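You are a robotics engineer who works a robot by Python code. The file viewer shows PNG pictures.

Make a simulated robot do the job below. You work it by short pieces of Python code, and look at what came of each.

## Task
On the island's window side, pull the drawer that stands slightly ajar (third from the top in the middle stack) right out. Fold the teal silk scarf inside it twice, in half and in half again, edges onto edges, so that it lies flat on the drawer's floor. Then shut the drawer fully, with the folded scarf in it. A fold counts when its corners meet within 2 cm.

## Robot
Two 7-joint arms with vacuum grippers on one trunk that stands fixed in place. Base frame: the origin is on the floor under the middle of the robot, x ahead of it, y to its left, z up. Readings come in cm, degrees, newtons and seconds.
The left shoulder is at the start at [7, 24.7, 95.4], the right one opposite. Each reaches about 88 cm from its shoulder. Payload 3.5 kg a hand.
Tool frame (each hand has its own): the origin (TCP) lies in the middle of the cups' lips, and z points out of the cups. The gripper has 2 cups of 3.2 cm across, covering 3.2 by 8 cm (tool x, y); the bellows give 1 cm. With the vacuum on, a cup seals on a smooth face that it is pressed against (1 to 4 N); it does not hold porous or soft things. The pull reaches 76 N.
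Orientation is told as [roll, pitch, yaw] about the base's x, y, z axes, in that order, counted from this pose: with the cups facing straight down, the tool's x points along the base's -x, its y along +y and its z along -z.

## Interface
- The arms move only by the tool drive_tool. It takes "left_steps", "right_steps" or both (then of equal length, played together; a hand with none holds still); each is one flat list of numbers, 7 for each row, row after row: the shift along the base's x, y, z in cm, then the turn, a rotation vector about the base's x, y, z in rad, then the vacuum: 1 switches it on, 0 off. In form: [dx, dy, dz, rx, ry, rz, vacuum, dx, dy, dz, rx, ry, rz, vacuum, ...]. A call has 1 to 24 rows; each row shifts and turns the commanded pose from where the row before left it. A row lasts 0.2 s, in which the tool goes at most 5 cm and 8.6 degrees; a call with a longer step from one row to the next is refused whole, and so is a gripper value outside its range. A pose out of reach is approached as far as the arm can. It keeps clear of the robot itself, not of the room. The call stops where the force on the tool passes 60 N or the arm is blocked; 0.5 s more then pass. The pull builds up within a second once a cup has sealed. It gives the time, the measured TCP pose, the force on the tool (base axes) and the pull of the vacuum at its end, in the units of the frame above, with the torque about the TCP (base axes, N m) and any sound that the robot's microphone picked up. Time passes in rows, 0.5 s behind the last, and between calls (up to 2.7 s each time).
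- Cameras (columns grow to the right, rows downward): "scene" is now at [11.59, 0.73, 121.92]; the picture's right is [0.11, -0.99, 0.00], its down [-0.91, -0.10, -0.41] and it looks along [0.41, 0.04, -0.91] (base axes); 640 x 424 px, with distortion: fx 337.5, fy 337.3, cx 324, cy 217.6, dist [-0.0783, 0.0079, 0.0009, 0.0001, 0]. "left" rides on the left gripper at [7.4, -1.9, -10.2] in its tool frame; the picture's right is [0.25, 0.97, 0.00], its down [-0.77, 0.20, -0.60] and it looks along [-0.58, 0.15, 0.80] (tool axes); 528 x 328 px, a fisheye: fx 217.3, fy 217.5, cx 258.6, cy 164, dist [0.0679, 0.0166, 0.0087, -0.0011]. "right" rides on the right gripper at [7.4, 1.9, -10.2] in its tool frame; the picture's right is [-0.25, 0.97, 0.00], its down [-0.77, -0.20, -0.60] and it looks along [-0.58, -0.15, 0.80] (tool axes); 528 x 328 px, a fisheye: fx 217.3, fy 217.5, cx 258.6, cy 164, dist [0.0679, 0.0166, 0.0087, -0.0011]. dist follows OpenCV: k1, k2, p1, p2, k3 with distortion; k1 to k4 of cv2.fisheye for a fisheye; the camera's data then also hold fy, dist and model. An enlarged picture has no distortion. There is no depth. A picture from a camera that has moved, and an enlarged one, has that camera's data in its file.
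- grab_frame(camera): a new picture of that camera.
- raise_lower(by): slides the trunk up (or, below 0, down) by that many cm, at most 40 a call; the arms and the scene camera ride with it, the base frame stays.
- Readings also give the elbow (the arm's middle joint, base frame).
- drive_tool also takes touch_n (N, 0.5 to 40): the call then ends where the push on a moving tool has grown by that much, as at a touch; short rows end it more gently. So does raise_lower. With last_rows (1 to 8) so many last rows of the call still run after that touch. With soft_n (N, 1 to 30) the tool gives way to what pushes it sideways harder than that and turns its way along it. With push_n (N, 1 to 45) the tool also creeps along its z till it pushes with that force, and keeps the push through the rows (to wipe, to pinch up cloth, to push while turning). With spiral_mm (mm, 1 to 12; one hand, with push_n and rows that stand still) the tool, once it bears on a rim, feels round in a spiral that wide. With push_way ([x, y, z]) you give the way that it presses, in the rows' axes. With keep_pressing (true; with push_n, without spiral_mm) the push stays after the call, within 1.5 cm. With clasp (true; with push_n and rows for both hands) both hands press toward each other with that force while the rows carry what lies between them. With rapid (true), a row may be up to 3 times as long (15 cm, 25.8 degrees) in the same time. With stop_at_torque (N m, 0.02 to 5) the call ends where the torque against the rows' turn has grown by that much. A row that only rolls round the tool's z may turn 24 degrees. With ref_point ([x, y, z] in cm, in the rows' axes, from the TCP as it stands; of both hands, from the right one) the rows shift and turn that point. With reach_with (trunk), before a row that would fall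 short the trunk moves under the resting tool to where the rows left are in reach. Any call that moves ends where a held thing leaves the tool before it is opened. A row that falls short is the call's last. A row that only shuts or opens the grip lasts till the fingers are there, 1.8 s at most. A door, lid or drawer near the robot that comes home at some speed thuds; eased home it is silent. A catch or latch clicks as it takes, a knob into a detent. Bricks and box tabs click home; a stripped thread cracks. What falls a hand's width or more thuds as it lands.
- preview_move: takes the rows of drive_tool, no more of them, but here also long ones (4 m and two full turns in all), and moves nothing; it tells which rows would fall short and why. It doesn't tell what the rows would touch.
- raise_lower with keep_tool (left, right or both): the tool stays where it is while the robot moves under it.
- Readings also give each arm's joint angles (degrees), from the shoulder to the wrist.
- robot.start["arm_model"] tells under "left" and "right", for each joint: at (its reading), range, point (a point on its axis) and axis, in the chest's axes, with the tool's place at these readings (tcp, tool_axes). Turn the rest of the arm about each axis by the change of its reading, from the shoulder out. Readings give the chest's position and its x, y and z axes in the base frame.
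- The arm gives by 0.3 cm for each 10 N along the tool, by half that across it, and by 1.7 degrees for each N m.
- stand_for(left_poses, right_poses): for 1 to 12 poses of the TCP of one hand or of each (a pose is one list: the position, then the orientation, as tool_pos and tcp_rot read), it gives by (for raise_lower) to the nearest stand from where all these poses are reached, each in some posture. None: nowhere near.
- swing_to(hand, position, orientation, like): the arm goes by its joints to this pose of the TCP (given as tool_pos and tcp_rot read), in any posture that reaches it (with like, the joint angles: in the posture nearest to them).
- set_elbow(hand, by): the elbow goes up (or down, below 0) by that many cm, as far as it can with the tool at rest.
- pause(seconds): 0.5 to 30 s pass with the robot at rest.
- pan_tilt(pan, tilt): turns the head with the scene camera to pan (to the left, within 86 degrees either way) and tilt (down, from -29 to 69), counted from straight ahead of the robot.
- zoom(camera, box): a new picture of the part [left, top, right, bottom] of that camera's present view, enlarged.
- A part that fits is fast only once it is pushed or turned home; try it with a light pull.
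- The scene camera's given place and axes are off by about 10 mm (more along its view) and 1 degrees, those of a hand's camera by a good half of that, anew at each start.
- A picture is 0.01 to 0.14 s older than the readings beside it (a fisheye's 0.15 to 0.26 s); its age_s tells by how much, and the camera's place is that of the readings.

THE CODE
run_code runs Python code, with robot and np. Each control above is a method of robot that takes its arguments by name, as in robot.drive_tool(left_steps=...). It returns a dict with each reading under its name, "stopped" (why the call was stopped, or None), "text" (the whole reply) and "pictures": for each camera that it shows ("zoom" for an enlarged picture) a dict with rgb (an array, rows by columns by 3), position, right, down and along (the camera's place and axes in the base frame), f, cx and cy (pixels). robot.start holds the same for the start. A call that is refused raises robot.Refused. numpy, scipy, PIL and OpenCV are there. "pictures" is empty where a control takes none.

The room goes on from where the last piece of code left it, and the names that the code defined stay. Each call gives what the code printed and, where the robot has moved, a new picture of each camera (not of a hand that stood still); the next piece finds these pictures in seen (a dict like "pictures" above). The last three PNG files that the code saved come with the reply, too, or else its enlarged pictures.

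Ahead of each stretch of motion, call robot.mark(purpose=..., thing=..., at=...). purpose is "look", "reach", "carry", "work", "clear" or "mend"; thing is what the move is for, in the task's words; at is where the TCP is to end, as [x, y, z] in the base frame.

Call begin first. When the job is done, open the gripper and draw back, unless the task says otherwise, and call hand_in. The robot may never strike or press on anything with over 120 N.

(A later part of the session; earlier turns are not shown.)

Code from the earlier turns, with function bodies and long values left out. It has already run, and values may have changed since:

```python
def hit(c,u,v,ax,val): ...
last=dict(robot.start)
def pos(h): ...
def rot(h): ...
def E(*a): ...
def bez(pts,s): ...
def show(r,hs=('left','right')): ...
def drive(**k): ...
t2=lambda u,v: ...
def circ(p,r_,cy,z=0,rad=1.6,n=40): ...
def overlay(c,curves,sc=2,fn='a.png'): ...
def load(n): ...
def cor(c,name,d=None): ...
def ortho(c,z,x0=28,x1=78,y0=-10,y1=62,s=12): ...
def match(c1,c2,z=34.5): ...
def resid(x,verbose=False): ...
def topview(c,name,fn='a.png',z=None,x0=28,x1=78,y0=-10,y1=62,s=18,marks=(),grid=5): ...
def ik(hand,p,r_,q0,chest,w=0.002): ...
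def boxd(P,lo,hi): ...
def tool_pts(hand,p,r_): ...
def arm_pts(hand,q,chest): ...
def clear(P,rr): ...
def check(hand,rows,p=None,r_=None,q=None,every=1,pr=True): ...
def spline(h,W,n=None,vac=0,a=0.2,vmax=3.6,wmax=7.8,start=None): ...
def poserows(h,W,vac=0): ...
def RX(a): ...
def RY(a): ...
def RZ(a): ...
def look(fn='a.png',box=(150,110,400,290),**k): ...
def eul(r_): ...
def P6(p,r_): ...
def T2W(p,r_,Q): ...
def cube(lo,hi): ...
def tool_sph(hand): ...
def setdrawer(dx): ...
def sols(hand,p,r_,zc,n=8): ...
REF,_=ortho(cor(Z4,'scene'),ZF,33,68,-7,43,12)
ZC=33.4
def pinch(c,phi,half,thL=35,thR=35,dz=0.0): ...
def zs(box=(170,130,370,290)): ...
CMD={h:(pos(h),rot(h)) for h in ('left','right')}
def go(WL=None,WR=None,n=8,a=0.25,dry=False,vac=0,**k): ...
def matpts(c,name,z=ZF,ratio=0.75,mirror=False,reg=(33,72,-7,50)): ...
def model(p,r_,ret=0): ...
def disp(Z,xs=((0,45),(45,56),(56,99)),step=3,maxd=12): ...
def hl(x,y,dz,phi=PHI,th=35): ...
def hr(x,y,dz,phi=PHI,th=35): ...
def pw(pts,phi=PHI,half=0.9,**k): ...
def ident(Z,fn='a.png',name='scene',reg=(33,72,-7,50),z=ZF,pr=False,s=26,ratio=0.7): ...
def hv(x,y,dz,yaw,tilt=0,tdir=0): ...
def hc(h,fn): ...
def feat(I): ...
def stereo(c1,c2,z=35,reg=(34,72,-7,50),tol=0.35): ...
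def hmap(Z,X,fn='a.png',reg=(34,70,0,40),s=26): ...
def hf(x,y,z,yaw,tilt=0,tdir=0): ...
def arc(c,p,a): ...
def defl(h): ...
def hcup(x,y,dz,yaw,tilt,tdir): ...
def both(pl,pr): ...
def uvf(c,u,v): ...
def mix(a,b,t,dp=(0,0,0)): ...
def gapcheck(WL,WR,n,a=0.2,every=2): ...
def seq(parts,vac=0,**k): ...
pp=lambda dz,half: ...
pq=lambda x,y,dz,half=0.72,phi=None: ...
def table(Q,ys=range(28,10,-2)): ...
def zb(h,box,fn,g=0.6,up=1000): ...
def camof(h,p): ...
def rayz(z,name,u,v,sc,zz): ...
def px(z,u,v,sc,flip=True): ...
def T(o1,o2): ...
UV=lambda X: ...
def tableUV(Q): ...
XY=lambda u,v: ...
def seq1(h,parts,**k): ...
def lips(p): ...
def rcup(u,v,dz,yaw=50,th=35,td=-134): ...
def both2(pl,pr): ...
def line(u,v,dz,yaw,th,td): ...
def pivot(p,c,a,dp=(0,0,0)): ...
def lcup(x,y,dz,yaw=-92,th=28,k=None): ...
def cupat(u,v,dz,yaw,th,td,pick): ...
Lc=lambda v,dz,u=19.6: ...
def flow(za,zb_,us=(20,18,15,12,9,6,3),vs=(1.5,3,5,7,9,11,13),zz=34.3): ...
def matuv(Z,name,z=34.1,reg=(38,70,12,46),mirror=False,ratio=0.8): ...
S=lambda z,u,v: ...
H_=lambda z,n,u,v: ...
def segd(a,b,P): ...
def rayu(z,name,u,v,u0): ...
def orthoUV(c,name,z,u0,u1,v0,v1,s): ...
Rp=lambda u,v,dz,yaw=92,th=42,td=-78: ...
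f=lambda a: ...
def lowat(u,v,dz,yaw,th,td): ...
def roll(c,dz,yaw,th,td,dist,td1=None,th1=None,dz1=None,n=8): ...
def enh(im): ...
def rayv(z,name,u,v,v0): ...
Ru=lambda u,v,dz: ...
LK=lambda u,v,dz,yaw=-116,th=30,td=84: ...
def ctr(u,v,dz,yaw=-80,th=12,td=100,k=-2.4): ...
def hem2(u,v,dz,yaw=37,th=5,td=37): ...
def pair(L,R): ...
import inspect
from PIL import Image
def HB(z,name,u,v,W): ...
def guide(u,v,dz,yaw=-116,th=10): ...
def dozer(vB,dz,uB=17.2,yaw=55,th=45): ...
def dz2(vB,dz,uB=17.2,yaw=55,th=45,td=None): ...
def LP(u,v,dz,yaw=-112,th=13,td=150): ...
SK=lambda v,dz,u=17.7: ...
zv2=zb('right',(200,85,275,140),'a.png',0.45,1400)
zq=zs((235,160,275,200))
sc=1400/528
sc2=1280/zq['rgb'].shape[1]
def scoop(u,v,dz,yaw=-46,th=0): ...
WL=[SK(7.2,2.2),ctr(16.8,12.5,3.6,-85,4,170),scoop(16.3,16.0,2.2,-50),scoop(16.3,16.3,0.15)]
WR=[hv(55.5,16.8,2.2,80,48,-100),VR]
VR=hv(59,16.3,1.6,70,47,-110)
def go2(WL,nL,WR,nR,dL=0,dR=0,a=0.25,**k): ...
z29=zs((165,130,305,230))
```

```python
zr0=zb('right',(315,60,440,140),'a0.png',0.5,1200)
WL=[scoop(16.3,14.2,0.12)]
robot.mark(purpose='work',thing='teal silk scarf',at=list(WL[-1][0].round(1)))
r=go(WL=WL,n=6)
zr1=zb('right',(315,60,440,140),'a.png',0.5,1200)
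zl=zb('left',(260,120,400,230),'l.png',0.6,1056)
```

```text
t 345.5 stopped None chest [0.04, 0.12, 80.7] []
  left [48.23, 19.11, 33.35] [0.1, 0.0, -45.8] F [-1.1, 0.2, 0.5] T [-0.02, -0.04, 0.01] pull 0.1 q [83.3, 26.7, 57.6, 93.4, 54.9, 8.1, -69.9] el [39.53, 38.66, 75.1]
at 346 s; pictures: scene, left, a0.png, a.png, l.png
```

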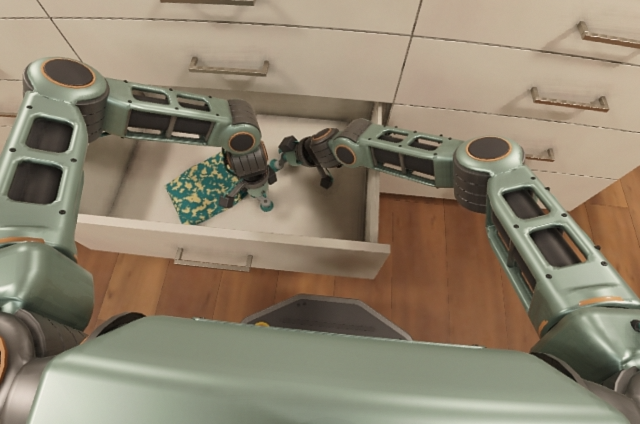

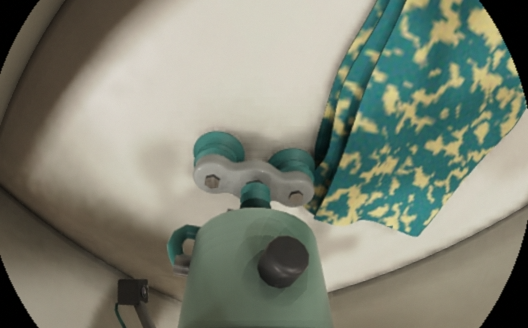

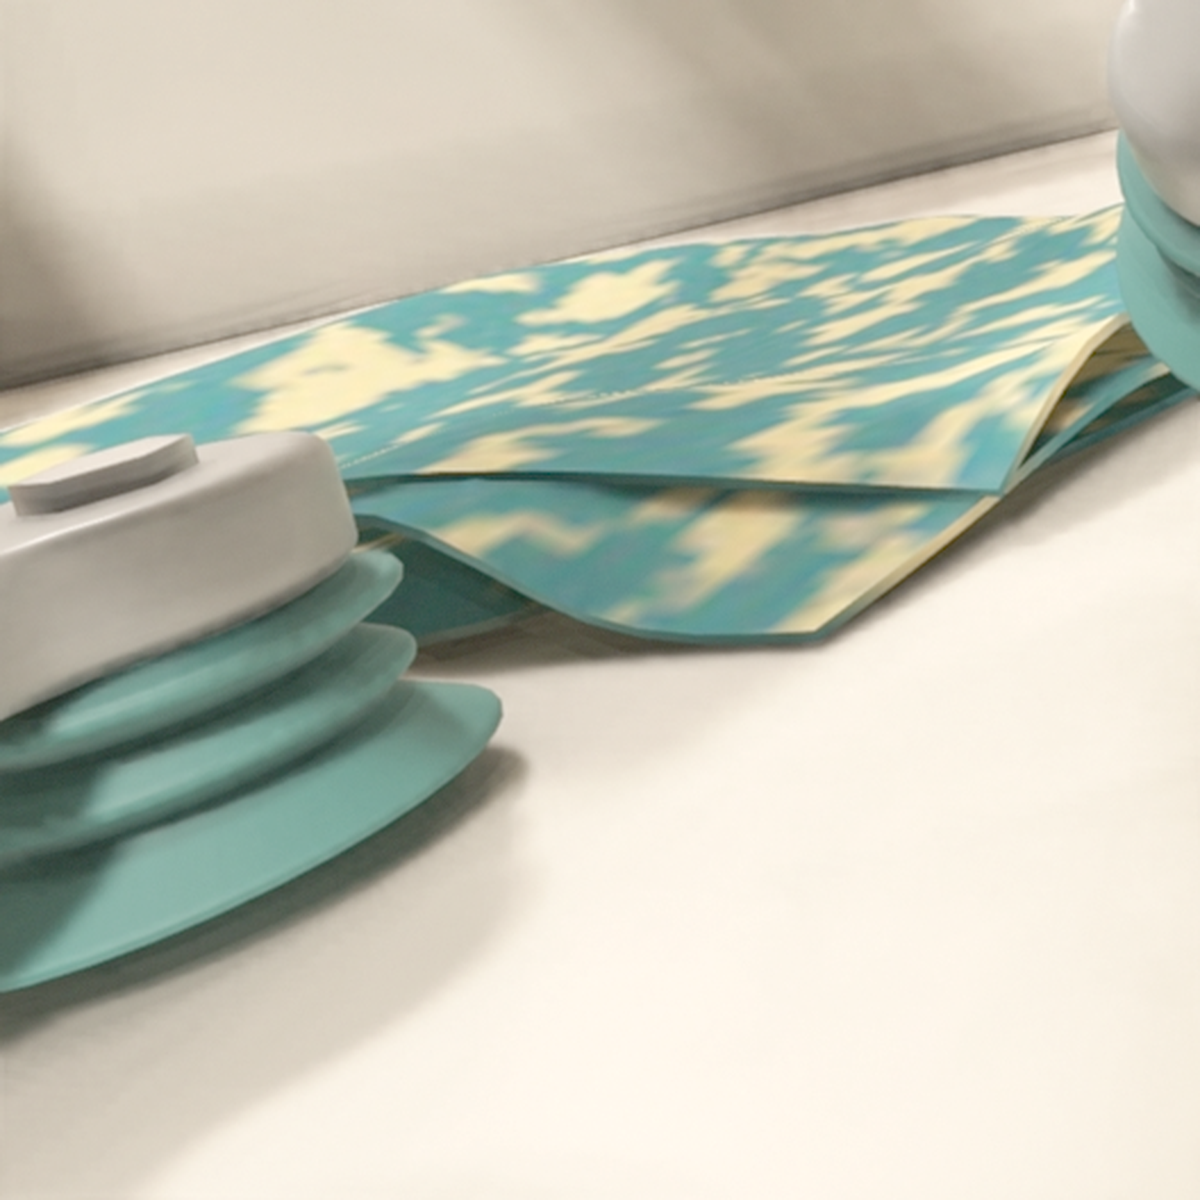

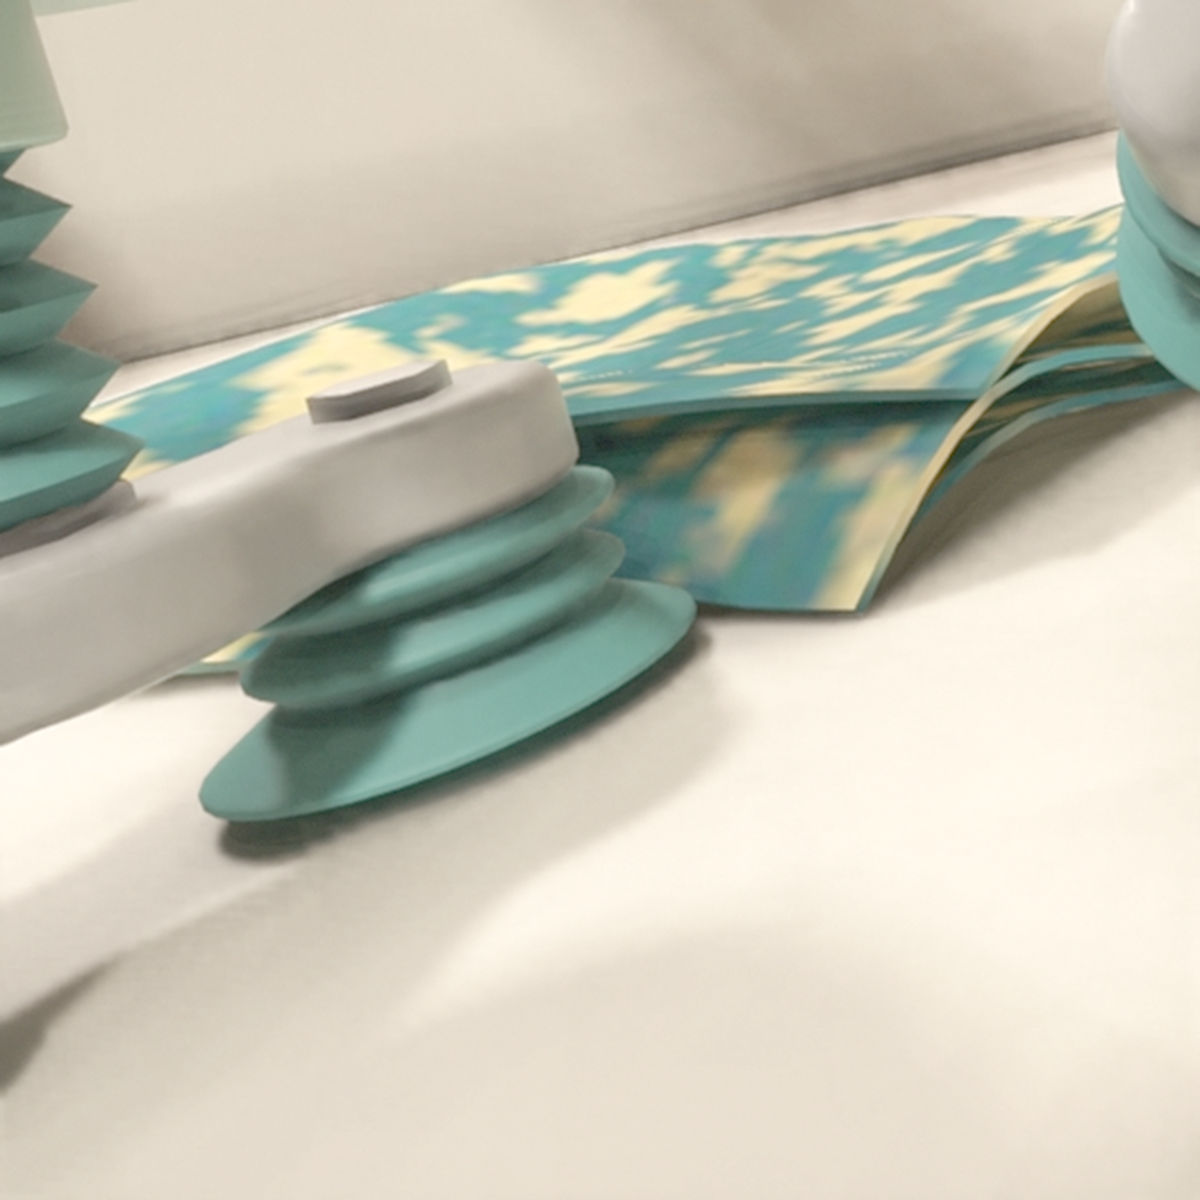

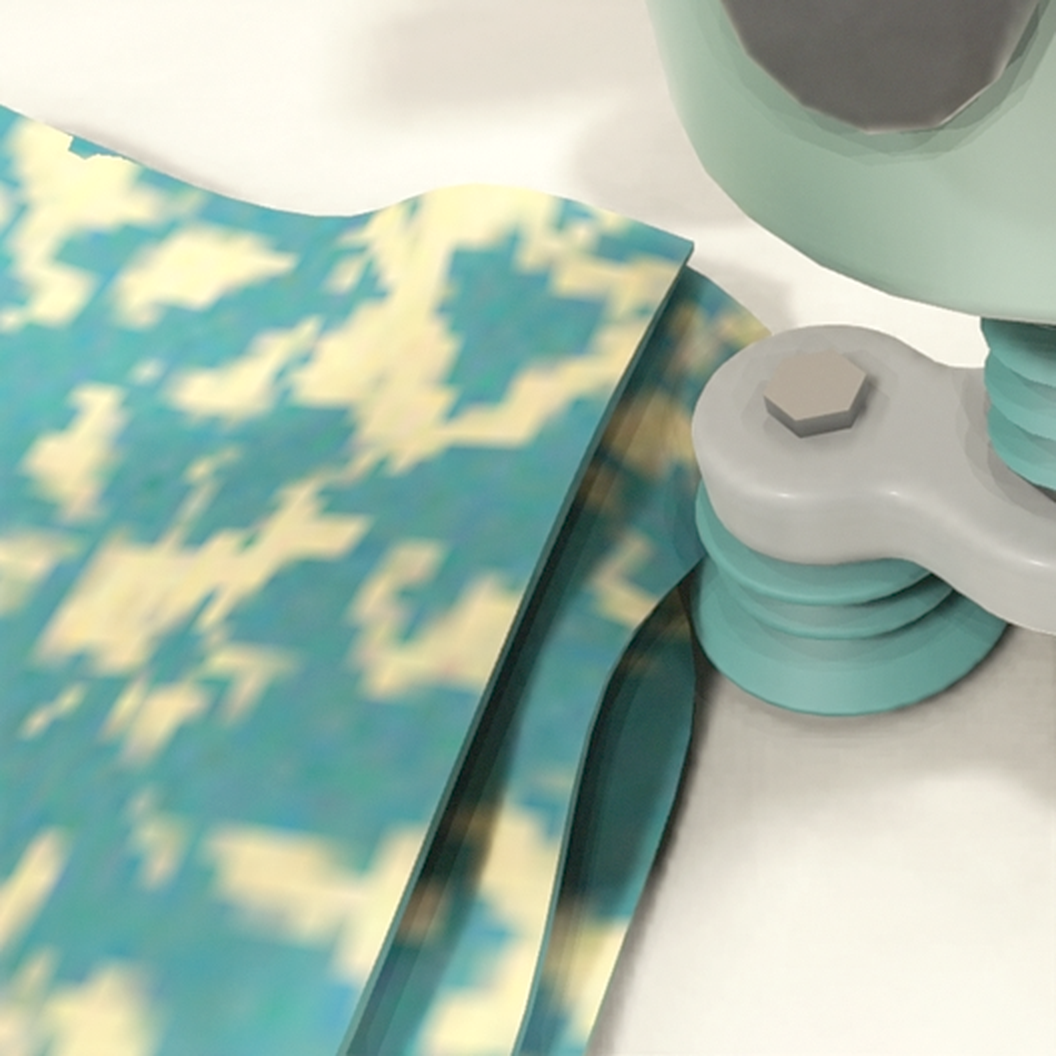

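```python
zr2=zb('right',(312,82,372,132),'a.png',0.42,1400)
zl2=zb('left',(340,185,450,250),'l.png',0.6,1056)
```

```text
at 346 s; pictures: a.png, l.png
```

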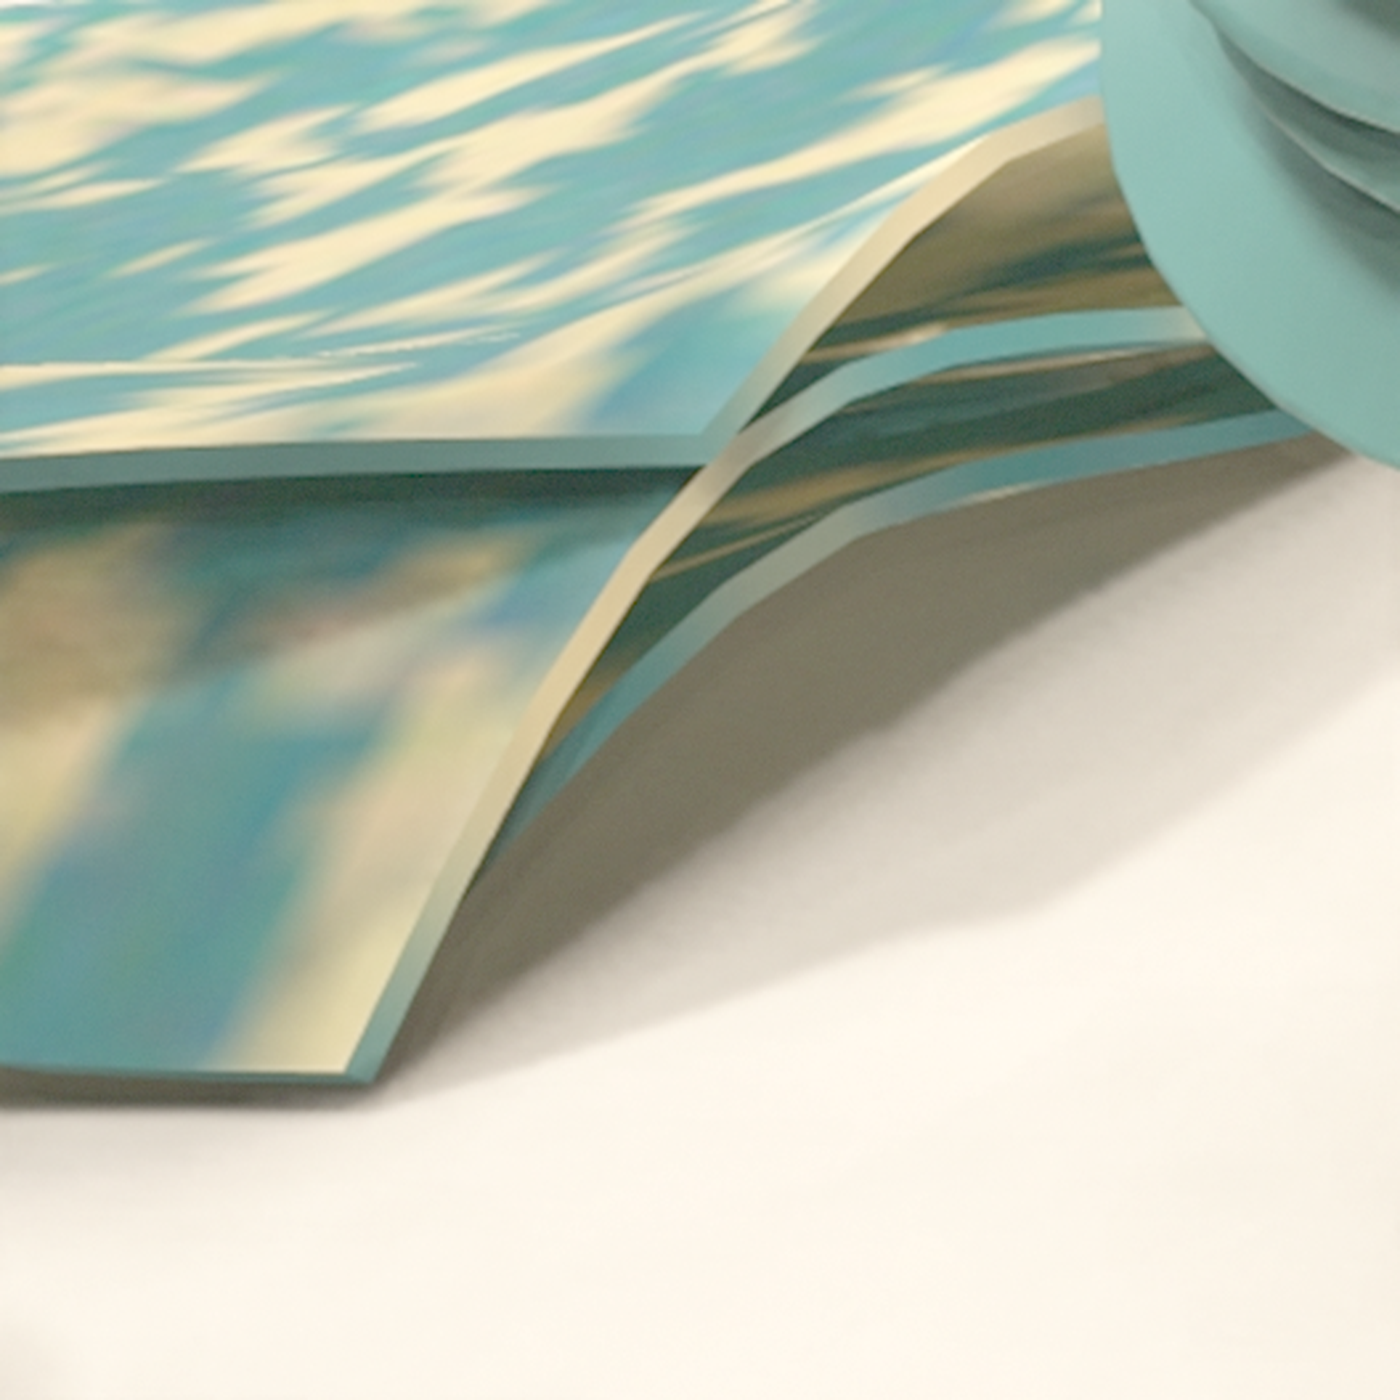

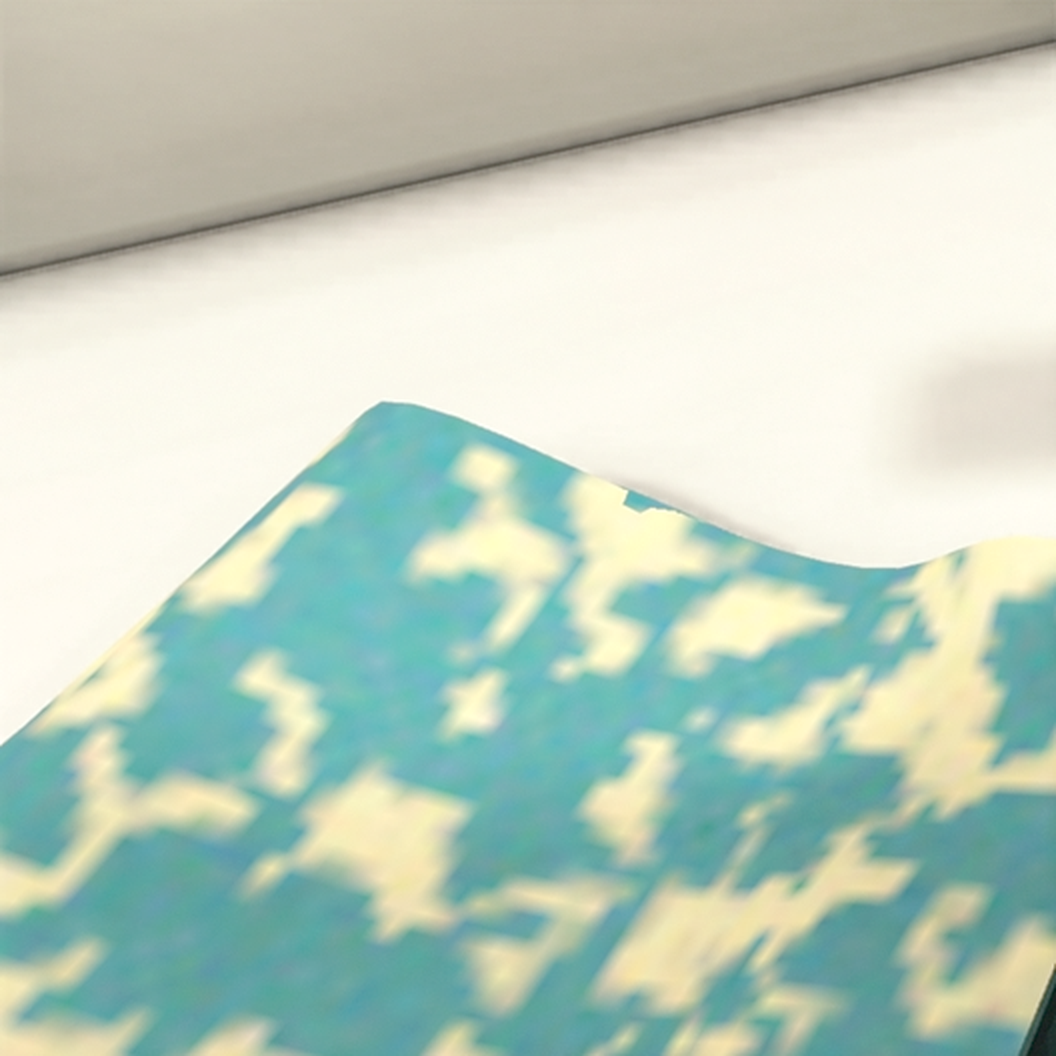

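```python
sc=1400/528
print('BR tip',np.round(UV(rayz(zr2,'right',372,1080,sc,33.42)),1),'TL cont',np.round(UV(rayz(zr2,'right',410,985,sc,33.42)),1),np.round(UV(rayz(zr2,'right',465,905,sc,33.42)),1))
for p in [hv(61,21.5,1.0,90,49,-90),hv(60.5,21.5,1.0,100,48,-88),hv(60,20.5,1.0,105,48,-85)]:
    print(np.round(UV(camof('right',p)),1),[np.round(UV(l),1) for l in lips(p)],end=' '); pair(CMD['left'],p)
```

```text
BR tip [19.  14.6  0.1] TL cont [18.6 14.   0.1] [18.3 13.5  0.1]
[31.1 17.6  3.4] [array([22.4, 10. ,  1.1]), array([25.8,  6.5,  1.1])] gap 5.5 (11, 5) L (4.9, 'front', 9) [ 84.  27.  58.  94.  55.   7. -70.] 0.0 R (2.3, 'cab', 8) [ 64. -23.  45.  12.  -0. -42. -94.] 0.8
[31.8 17.   3.7] [array([22.4, 10.5,  1.1]), array([25.2,  6.7,  1.6])] gap 5.2 (11, 11) L (4.9, 'front', 9) [ 84.  27.  58.  94.  55.   7. -70.] 0.0 R (2.0, 'cab', 8) [  64.  -23.   43.   13.   -0.  -44. -101.] 0.7
[32.9 17.4  3.8] [array([22.9, 11.6,  1.1]), array([25.5,  7.6,  1.7])] gap 4.7 (11, 11) L (4.9, 'front', 9) [ 84.  27.  58.  94.  55.   7. -70.] 0.0 R (1.8, 'cab', 8) [  64.  -23.   43.   11.    0.  -48. -106.] 0.5
at 346 s; pictures: none, as the robot has not moved
```

```python
import itertools
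tgt=np.r_[XY(18,12.8),33.7]; res=[]
q0=np.array(last['right_joint angles']); ch=np.array(last['chest position'])
AL,aL=tool_pts('left',*CMD['left'])
for x,y,td,dy,th in itertools.product((54,56,58,60),(13,15,17,19,21),(-90,-78,-66,-55),(0,12),(48,)):
    p=hv(x,y,1.0,td+180+dy,th,td); c=camof('right',p); d=UV(c)-UV(tgt); az=np.degrees(np.arctan2(d[1],d[0]))
    if az>30: continue
    A,a_=tool_pts('right',*p)
    # clear sight line past own cups
    t=tgt-c; L_=np.linalg.norm(t); t/=L_; s=np.clip((A[:3]-c)@t,0,L_); blk=(np.linalg.norm(A[:3]-c-s[:,None]*t,axis=1)-1.7).min()
    lp=min(UV(l)[0] for l in lips(p))
    if blk<0.8 or lp<21.5: continue
    q,e=ik('right',*p,q0,ch)
    if e>0.1 or q[3]<25: continue
    B,b_=arm_pts('right',q,ch); cl=min(clear(A,a_),clear(B,b_))
    gap=(np.linalg.norm(A[:,None]-AL[None],axis=2)-a_[:,None]-aL[None]).min()
    if cl[0]>1.8 and gap>1.5: res.append((round(az),round(L_,1),round(d[2]+0.4,1),x,y,td,dy,round(blk,1),cl,round(gap,1),np.round(q)))
for r_ in sorted(res,key=lambda r:r[0])[:12]: print(r_)
```

```text
(22, np.float64(16.9), np.float64(3.8), 60, 19, -90, 12, np.float64(1.2), (2.7, 'cab', 17), np.float64(4.3), array([  68.,  -16.,   55.,   27.,   10.,  -36., -117.]))
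(29, np.float64(18.1), np.float64(3.6), 60, 17, -90, 0, np.float64(1.2), (2.9, 'cab', 17), np.float64(4.7), array([  68.,  -11.,   60.,   32.,   14.,  -33., -112.]))
at 346 s; pictures: none, as the robot has not moved
```

```python
VS=hv(59.8,18.8,0.8,102,49,-90); pair(CMD['left'],VS); print(UV(camof('right',VS)))
print(robot.preview_move(right_steps=list(spline('right',[VS],n=6,a=0.25,start=CMD['right'])))['text'])
robot.mark(purpose='look',thing='teal silk scarf',at=list(VS[0].round(1)))
r=go(WR=[VS],n=6)
fr=hc('right','r.png')
```

```text
gap 4.1 (11, 11) L (4.9, 'front', 9) [ 83.  26.  58.  93.  55.   8. -70.] 0.0 R (3.1, 'cab', 17) [  68.  -14.   56.   29.    9.  -35. -118.] 0.0
[33.4 19.3  3.4]
every row is in reach
t 347.2 stopped None chest [0.04, 0.13, 80.71] []
  right [59.63, 18.81, 35.73] [-13.4, -47.8, 107.8] F [0.3, 0.3, 0.4] T [0.01, -0.02, -0.03] pull 0.1 q [67.5, -14.4, 57.9, 28.4, 10.8, -35.2, -120.0] el [37.8, -13.47, 66.12]
at 347 s; pictures: scene, right, r.png
```

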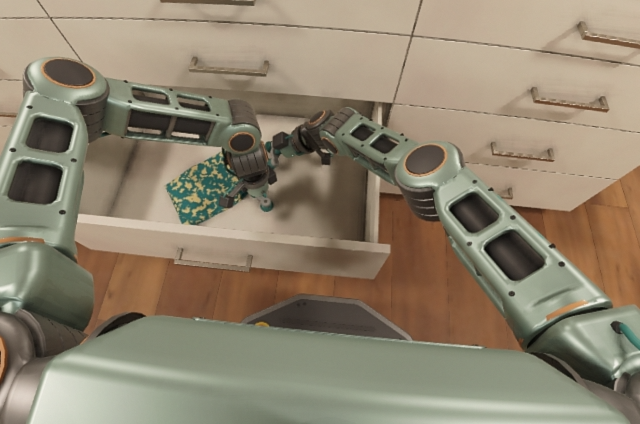

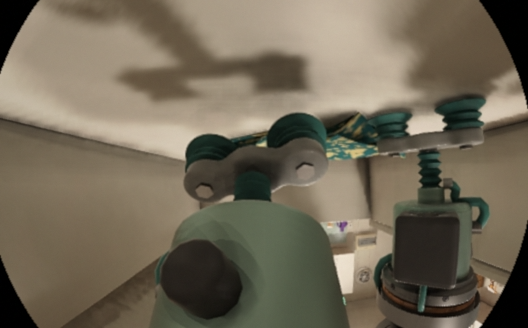

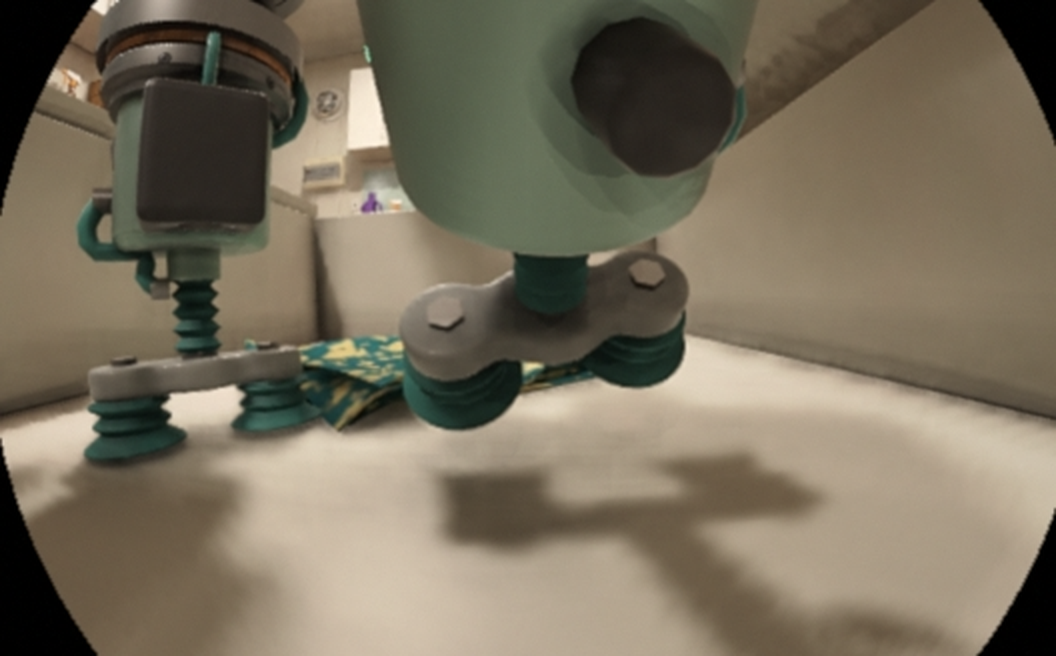

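```python
zr3=zb('right',(318,100,378,150),'a.png',0.42,1400)
```

```text
at 347 s; pictures: a.png
```

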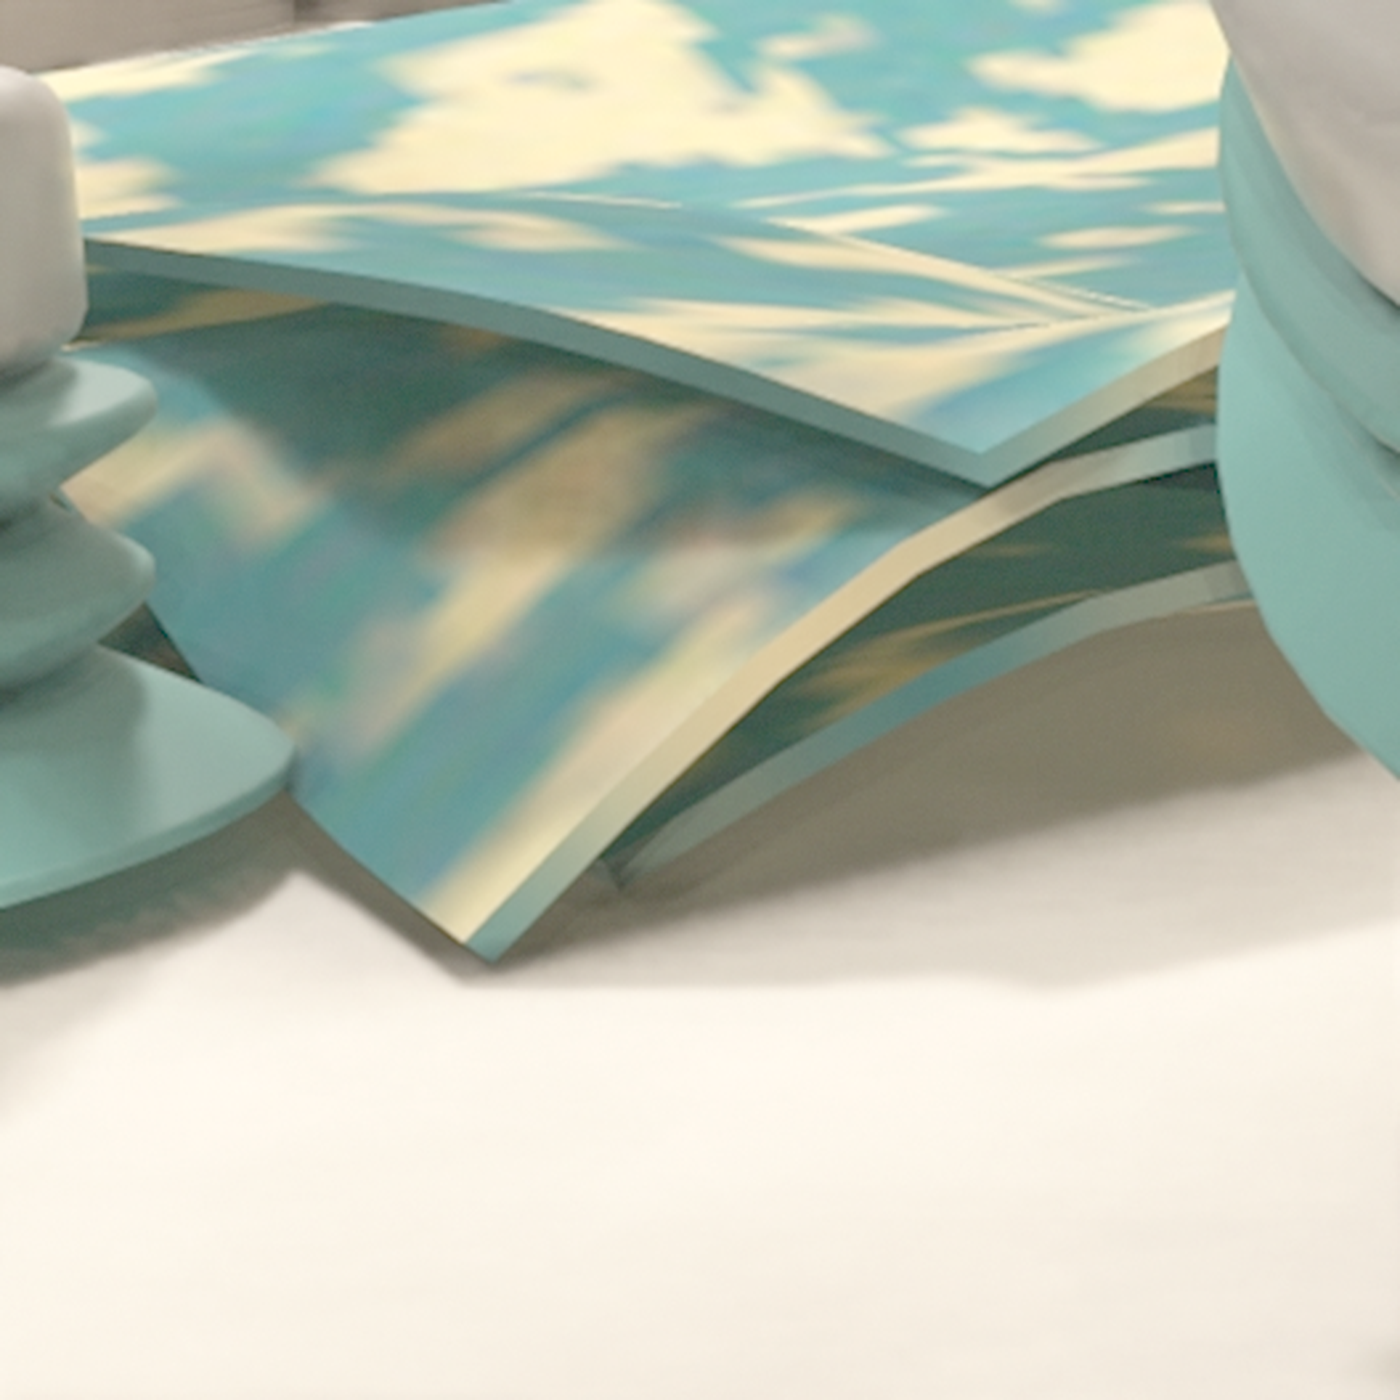

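```python
sc=1400/528
for nm,a,b in (('BR',(372,1080),(493,960)),('TR',(705,465),(987,487))):
    X,e=T(HB(zr2,'right',*a,1400),HB(zr3,'right',*b,1400)); print(nm,np.round(UV(X),2),round(e,2))
for zz in (33.35,33.45,33.6): print(zz,'3rd tip',np.round(UV(rayz(zr3,'right',620,888,sc,zz)),1),'BR',np.round(UV(rayz(zr3,'right',493,960,sc,zz)),1))
zr4=zb('right',(222,118,282,158),'a.png',0.42,1400)
a=zr3['rgb'][::-1,::-1].astype(float)/255; c=a[130:350,200:500]; c=np.clip((c-np.percentile(c,1))/(np.percentile(c,60)*1.6),0,1)**0.7
Image.fromarray((255*c).astype(np.uint8)).resize((1500,1100),Image.LANCZOS).save('b.png')
```

```text
BR [18.6 14.3 -0. ] 0.0
TR [19.  12.8  1.3] 0.03
33.35 3rd tip [18.5 13.9  0.1] BR [19.  14.4  0.1]
33.45 3rd tip [18.9 14.   0.2] BR [19.3 14.5  0.2]
33.6 3rd tip [19.4 14.2  0.3] BR [19.8 14.7  0.3]
at 347 s; pictures: a.png, b.png
```

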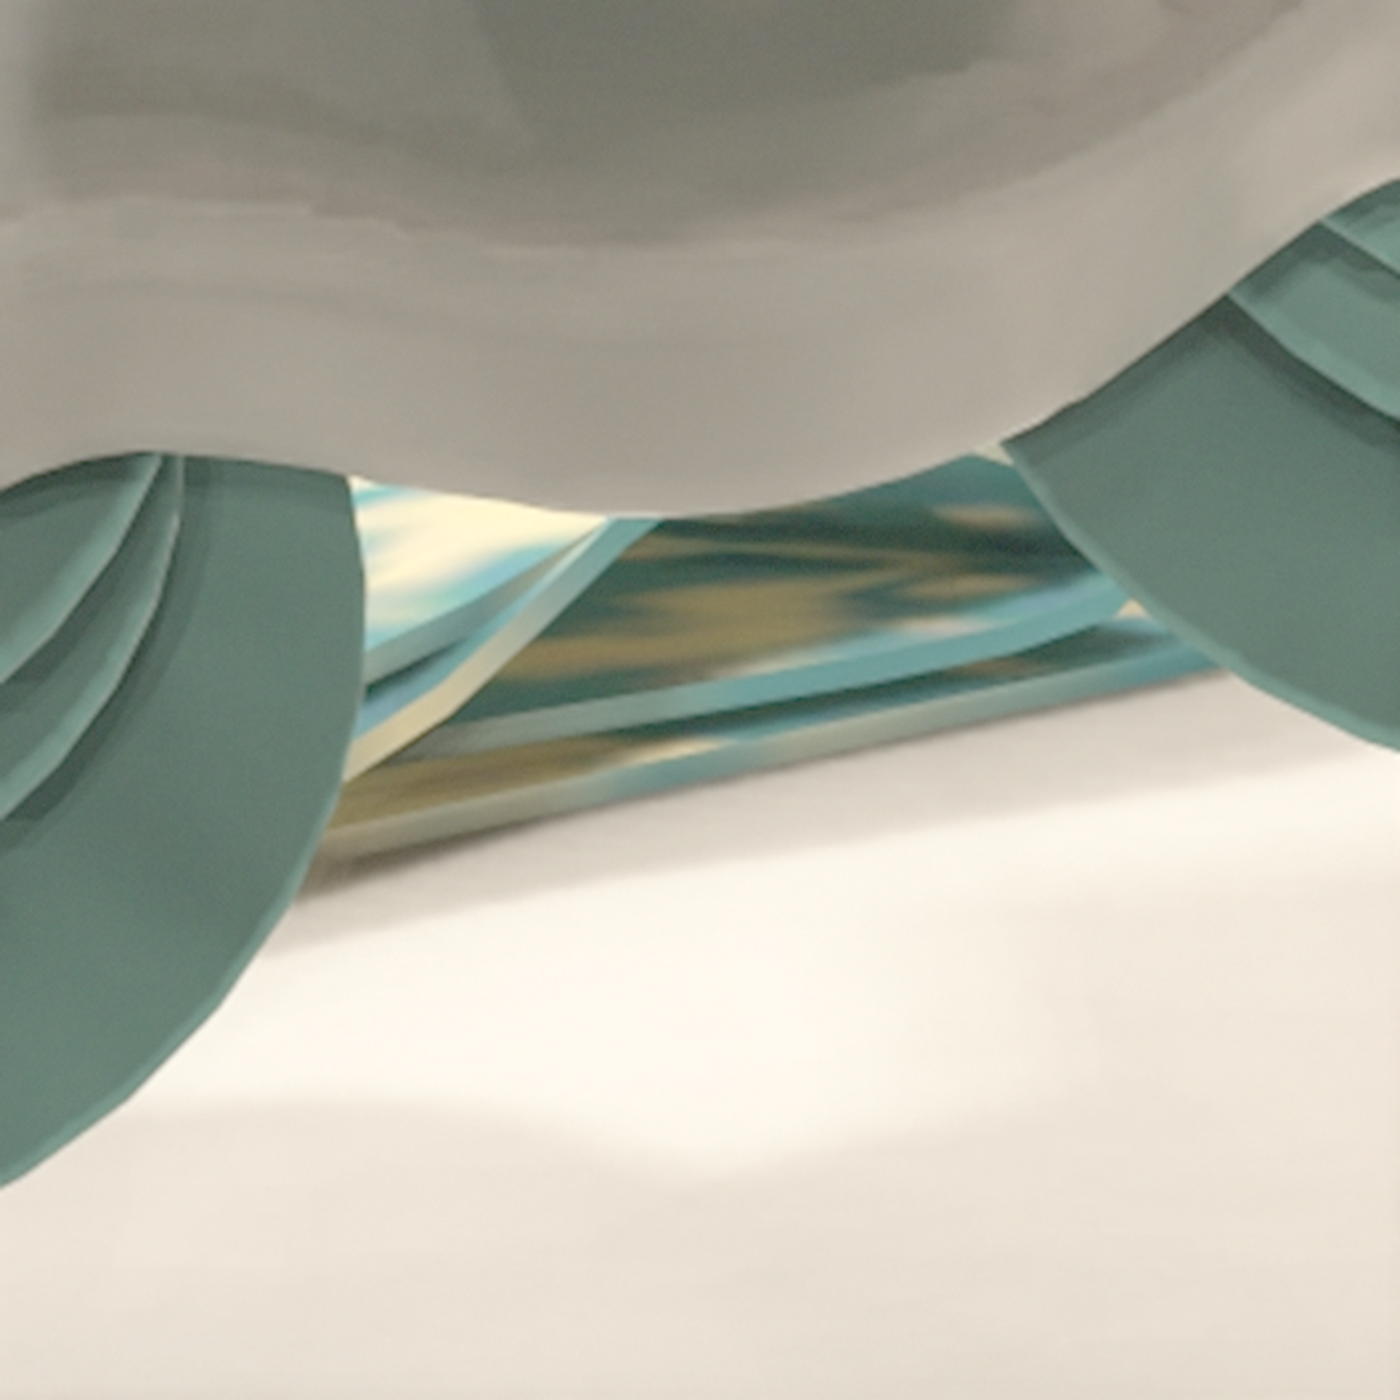

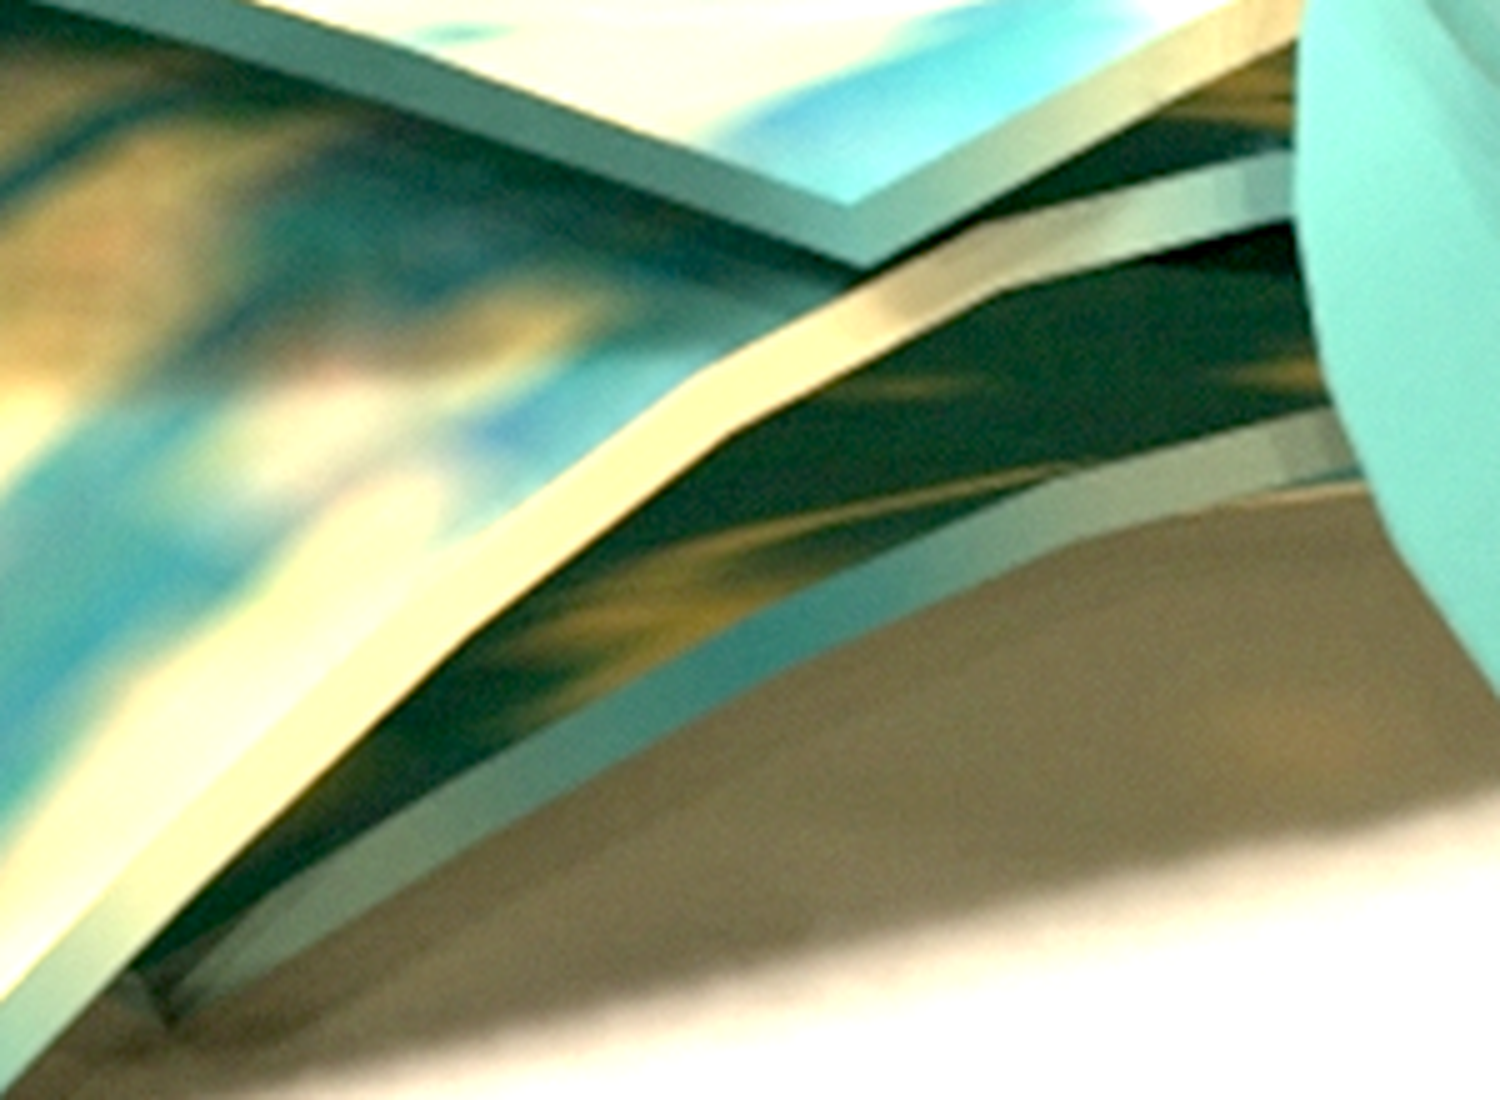

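```python
WL=[scoop(16.3,14.0,0.7),scoop(16.3,13.4,1.8)]
robot.mark(purpose='work',thing='teal silk scarf',at=list(WL[-1][0].round(1)))
r=go(WL=WL,n=6)
zr5=zb('right',(315,100,400,170),'a.png',0.42,1400)
zl=zb('left',(260,120,400,230),'l.png',0.5,1056)
z30=zs((165,130,305,230)); flow(z29,z30)
```

```text
t 348.8 stopped None chest [0.05, 0.12, 80.7] []
  left [48.92, 19.84, 35.02] [0.1, 0.0, -45.8] F [-0.3, -0.8, 0.1] T [-0.03, 0.0, 0.0] pull 0.0 q [85.5, 27.5, 57.8, 94.3, 55.9, 6.5, -69.9] el [39.81, 38.76, 76.56]
u\v (1.5, 3, 5, 7, 9, 11, 13)
20   3.9,-9.7    0.2,-5.3    1.4, 3.1?   2.3,-4.6?   2.1,-4.1   -9.0,21.3?  -9.5,14.6 
18   0.2,-5.3    0.2,-5.2   -0.9,-2.6?  -0.3,-0.7?   1.5,-4.9?  -1.1,25.0?   0.4,-4.8 
15  -0.8,-2.8?  -0.7, 0.5?  -0.5, 0.3?  -0.2, 0.4?  -0.4, 0.7?  -0.2,-3.1?  -0.1,-3.1?
12   0.0, 0.0    0.0,-0.0   -0.0,-0.0    0.0,-0.0    0.0,-0.0?   0.2,-0.3?   0.1,-1.2?
9  -0.0,-0.0   -0.0,-0.0   -0.0,-0.0   -0.0,-0.0   -0.1, 0.0?   1.8,-0.9?   0.5,-2.8?
6  -0.0,-0.0   -0.0,-0.0    0.1,-0.0    0.0,-0.0    0.0,-0.0    0.0,-0.0    0.0,-0.1?
3  -0.0,-0.0   -0.0,-0.0   -0.0, 0.0    0.0, 0.1?   0.0,-0.1?   0.0, 0.1   -0.0, 0.0?
at 349 s; pictures: scene, left, a.png, l.png
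```

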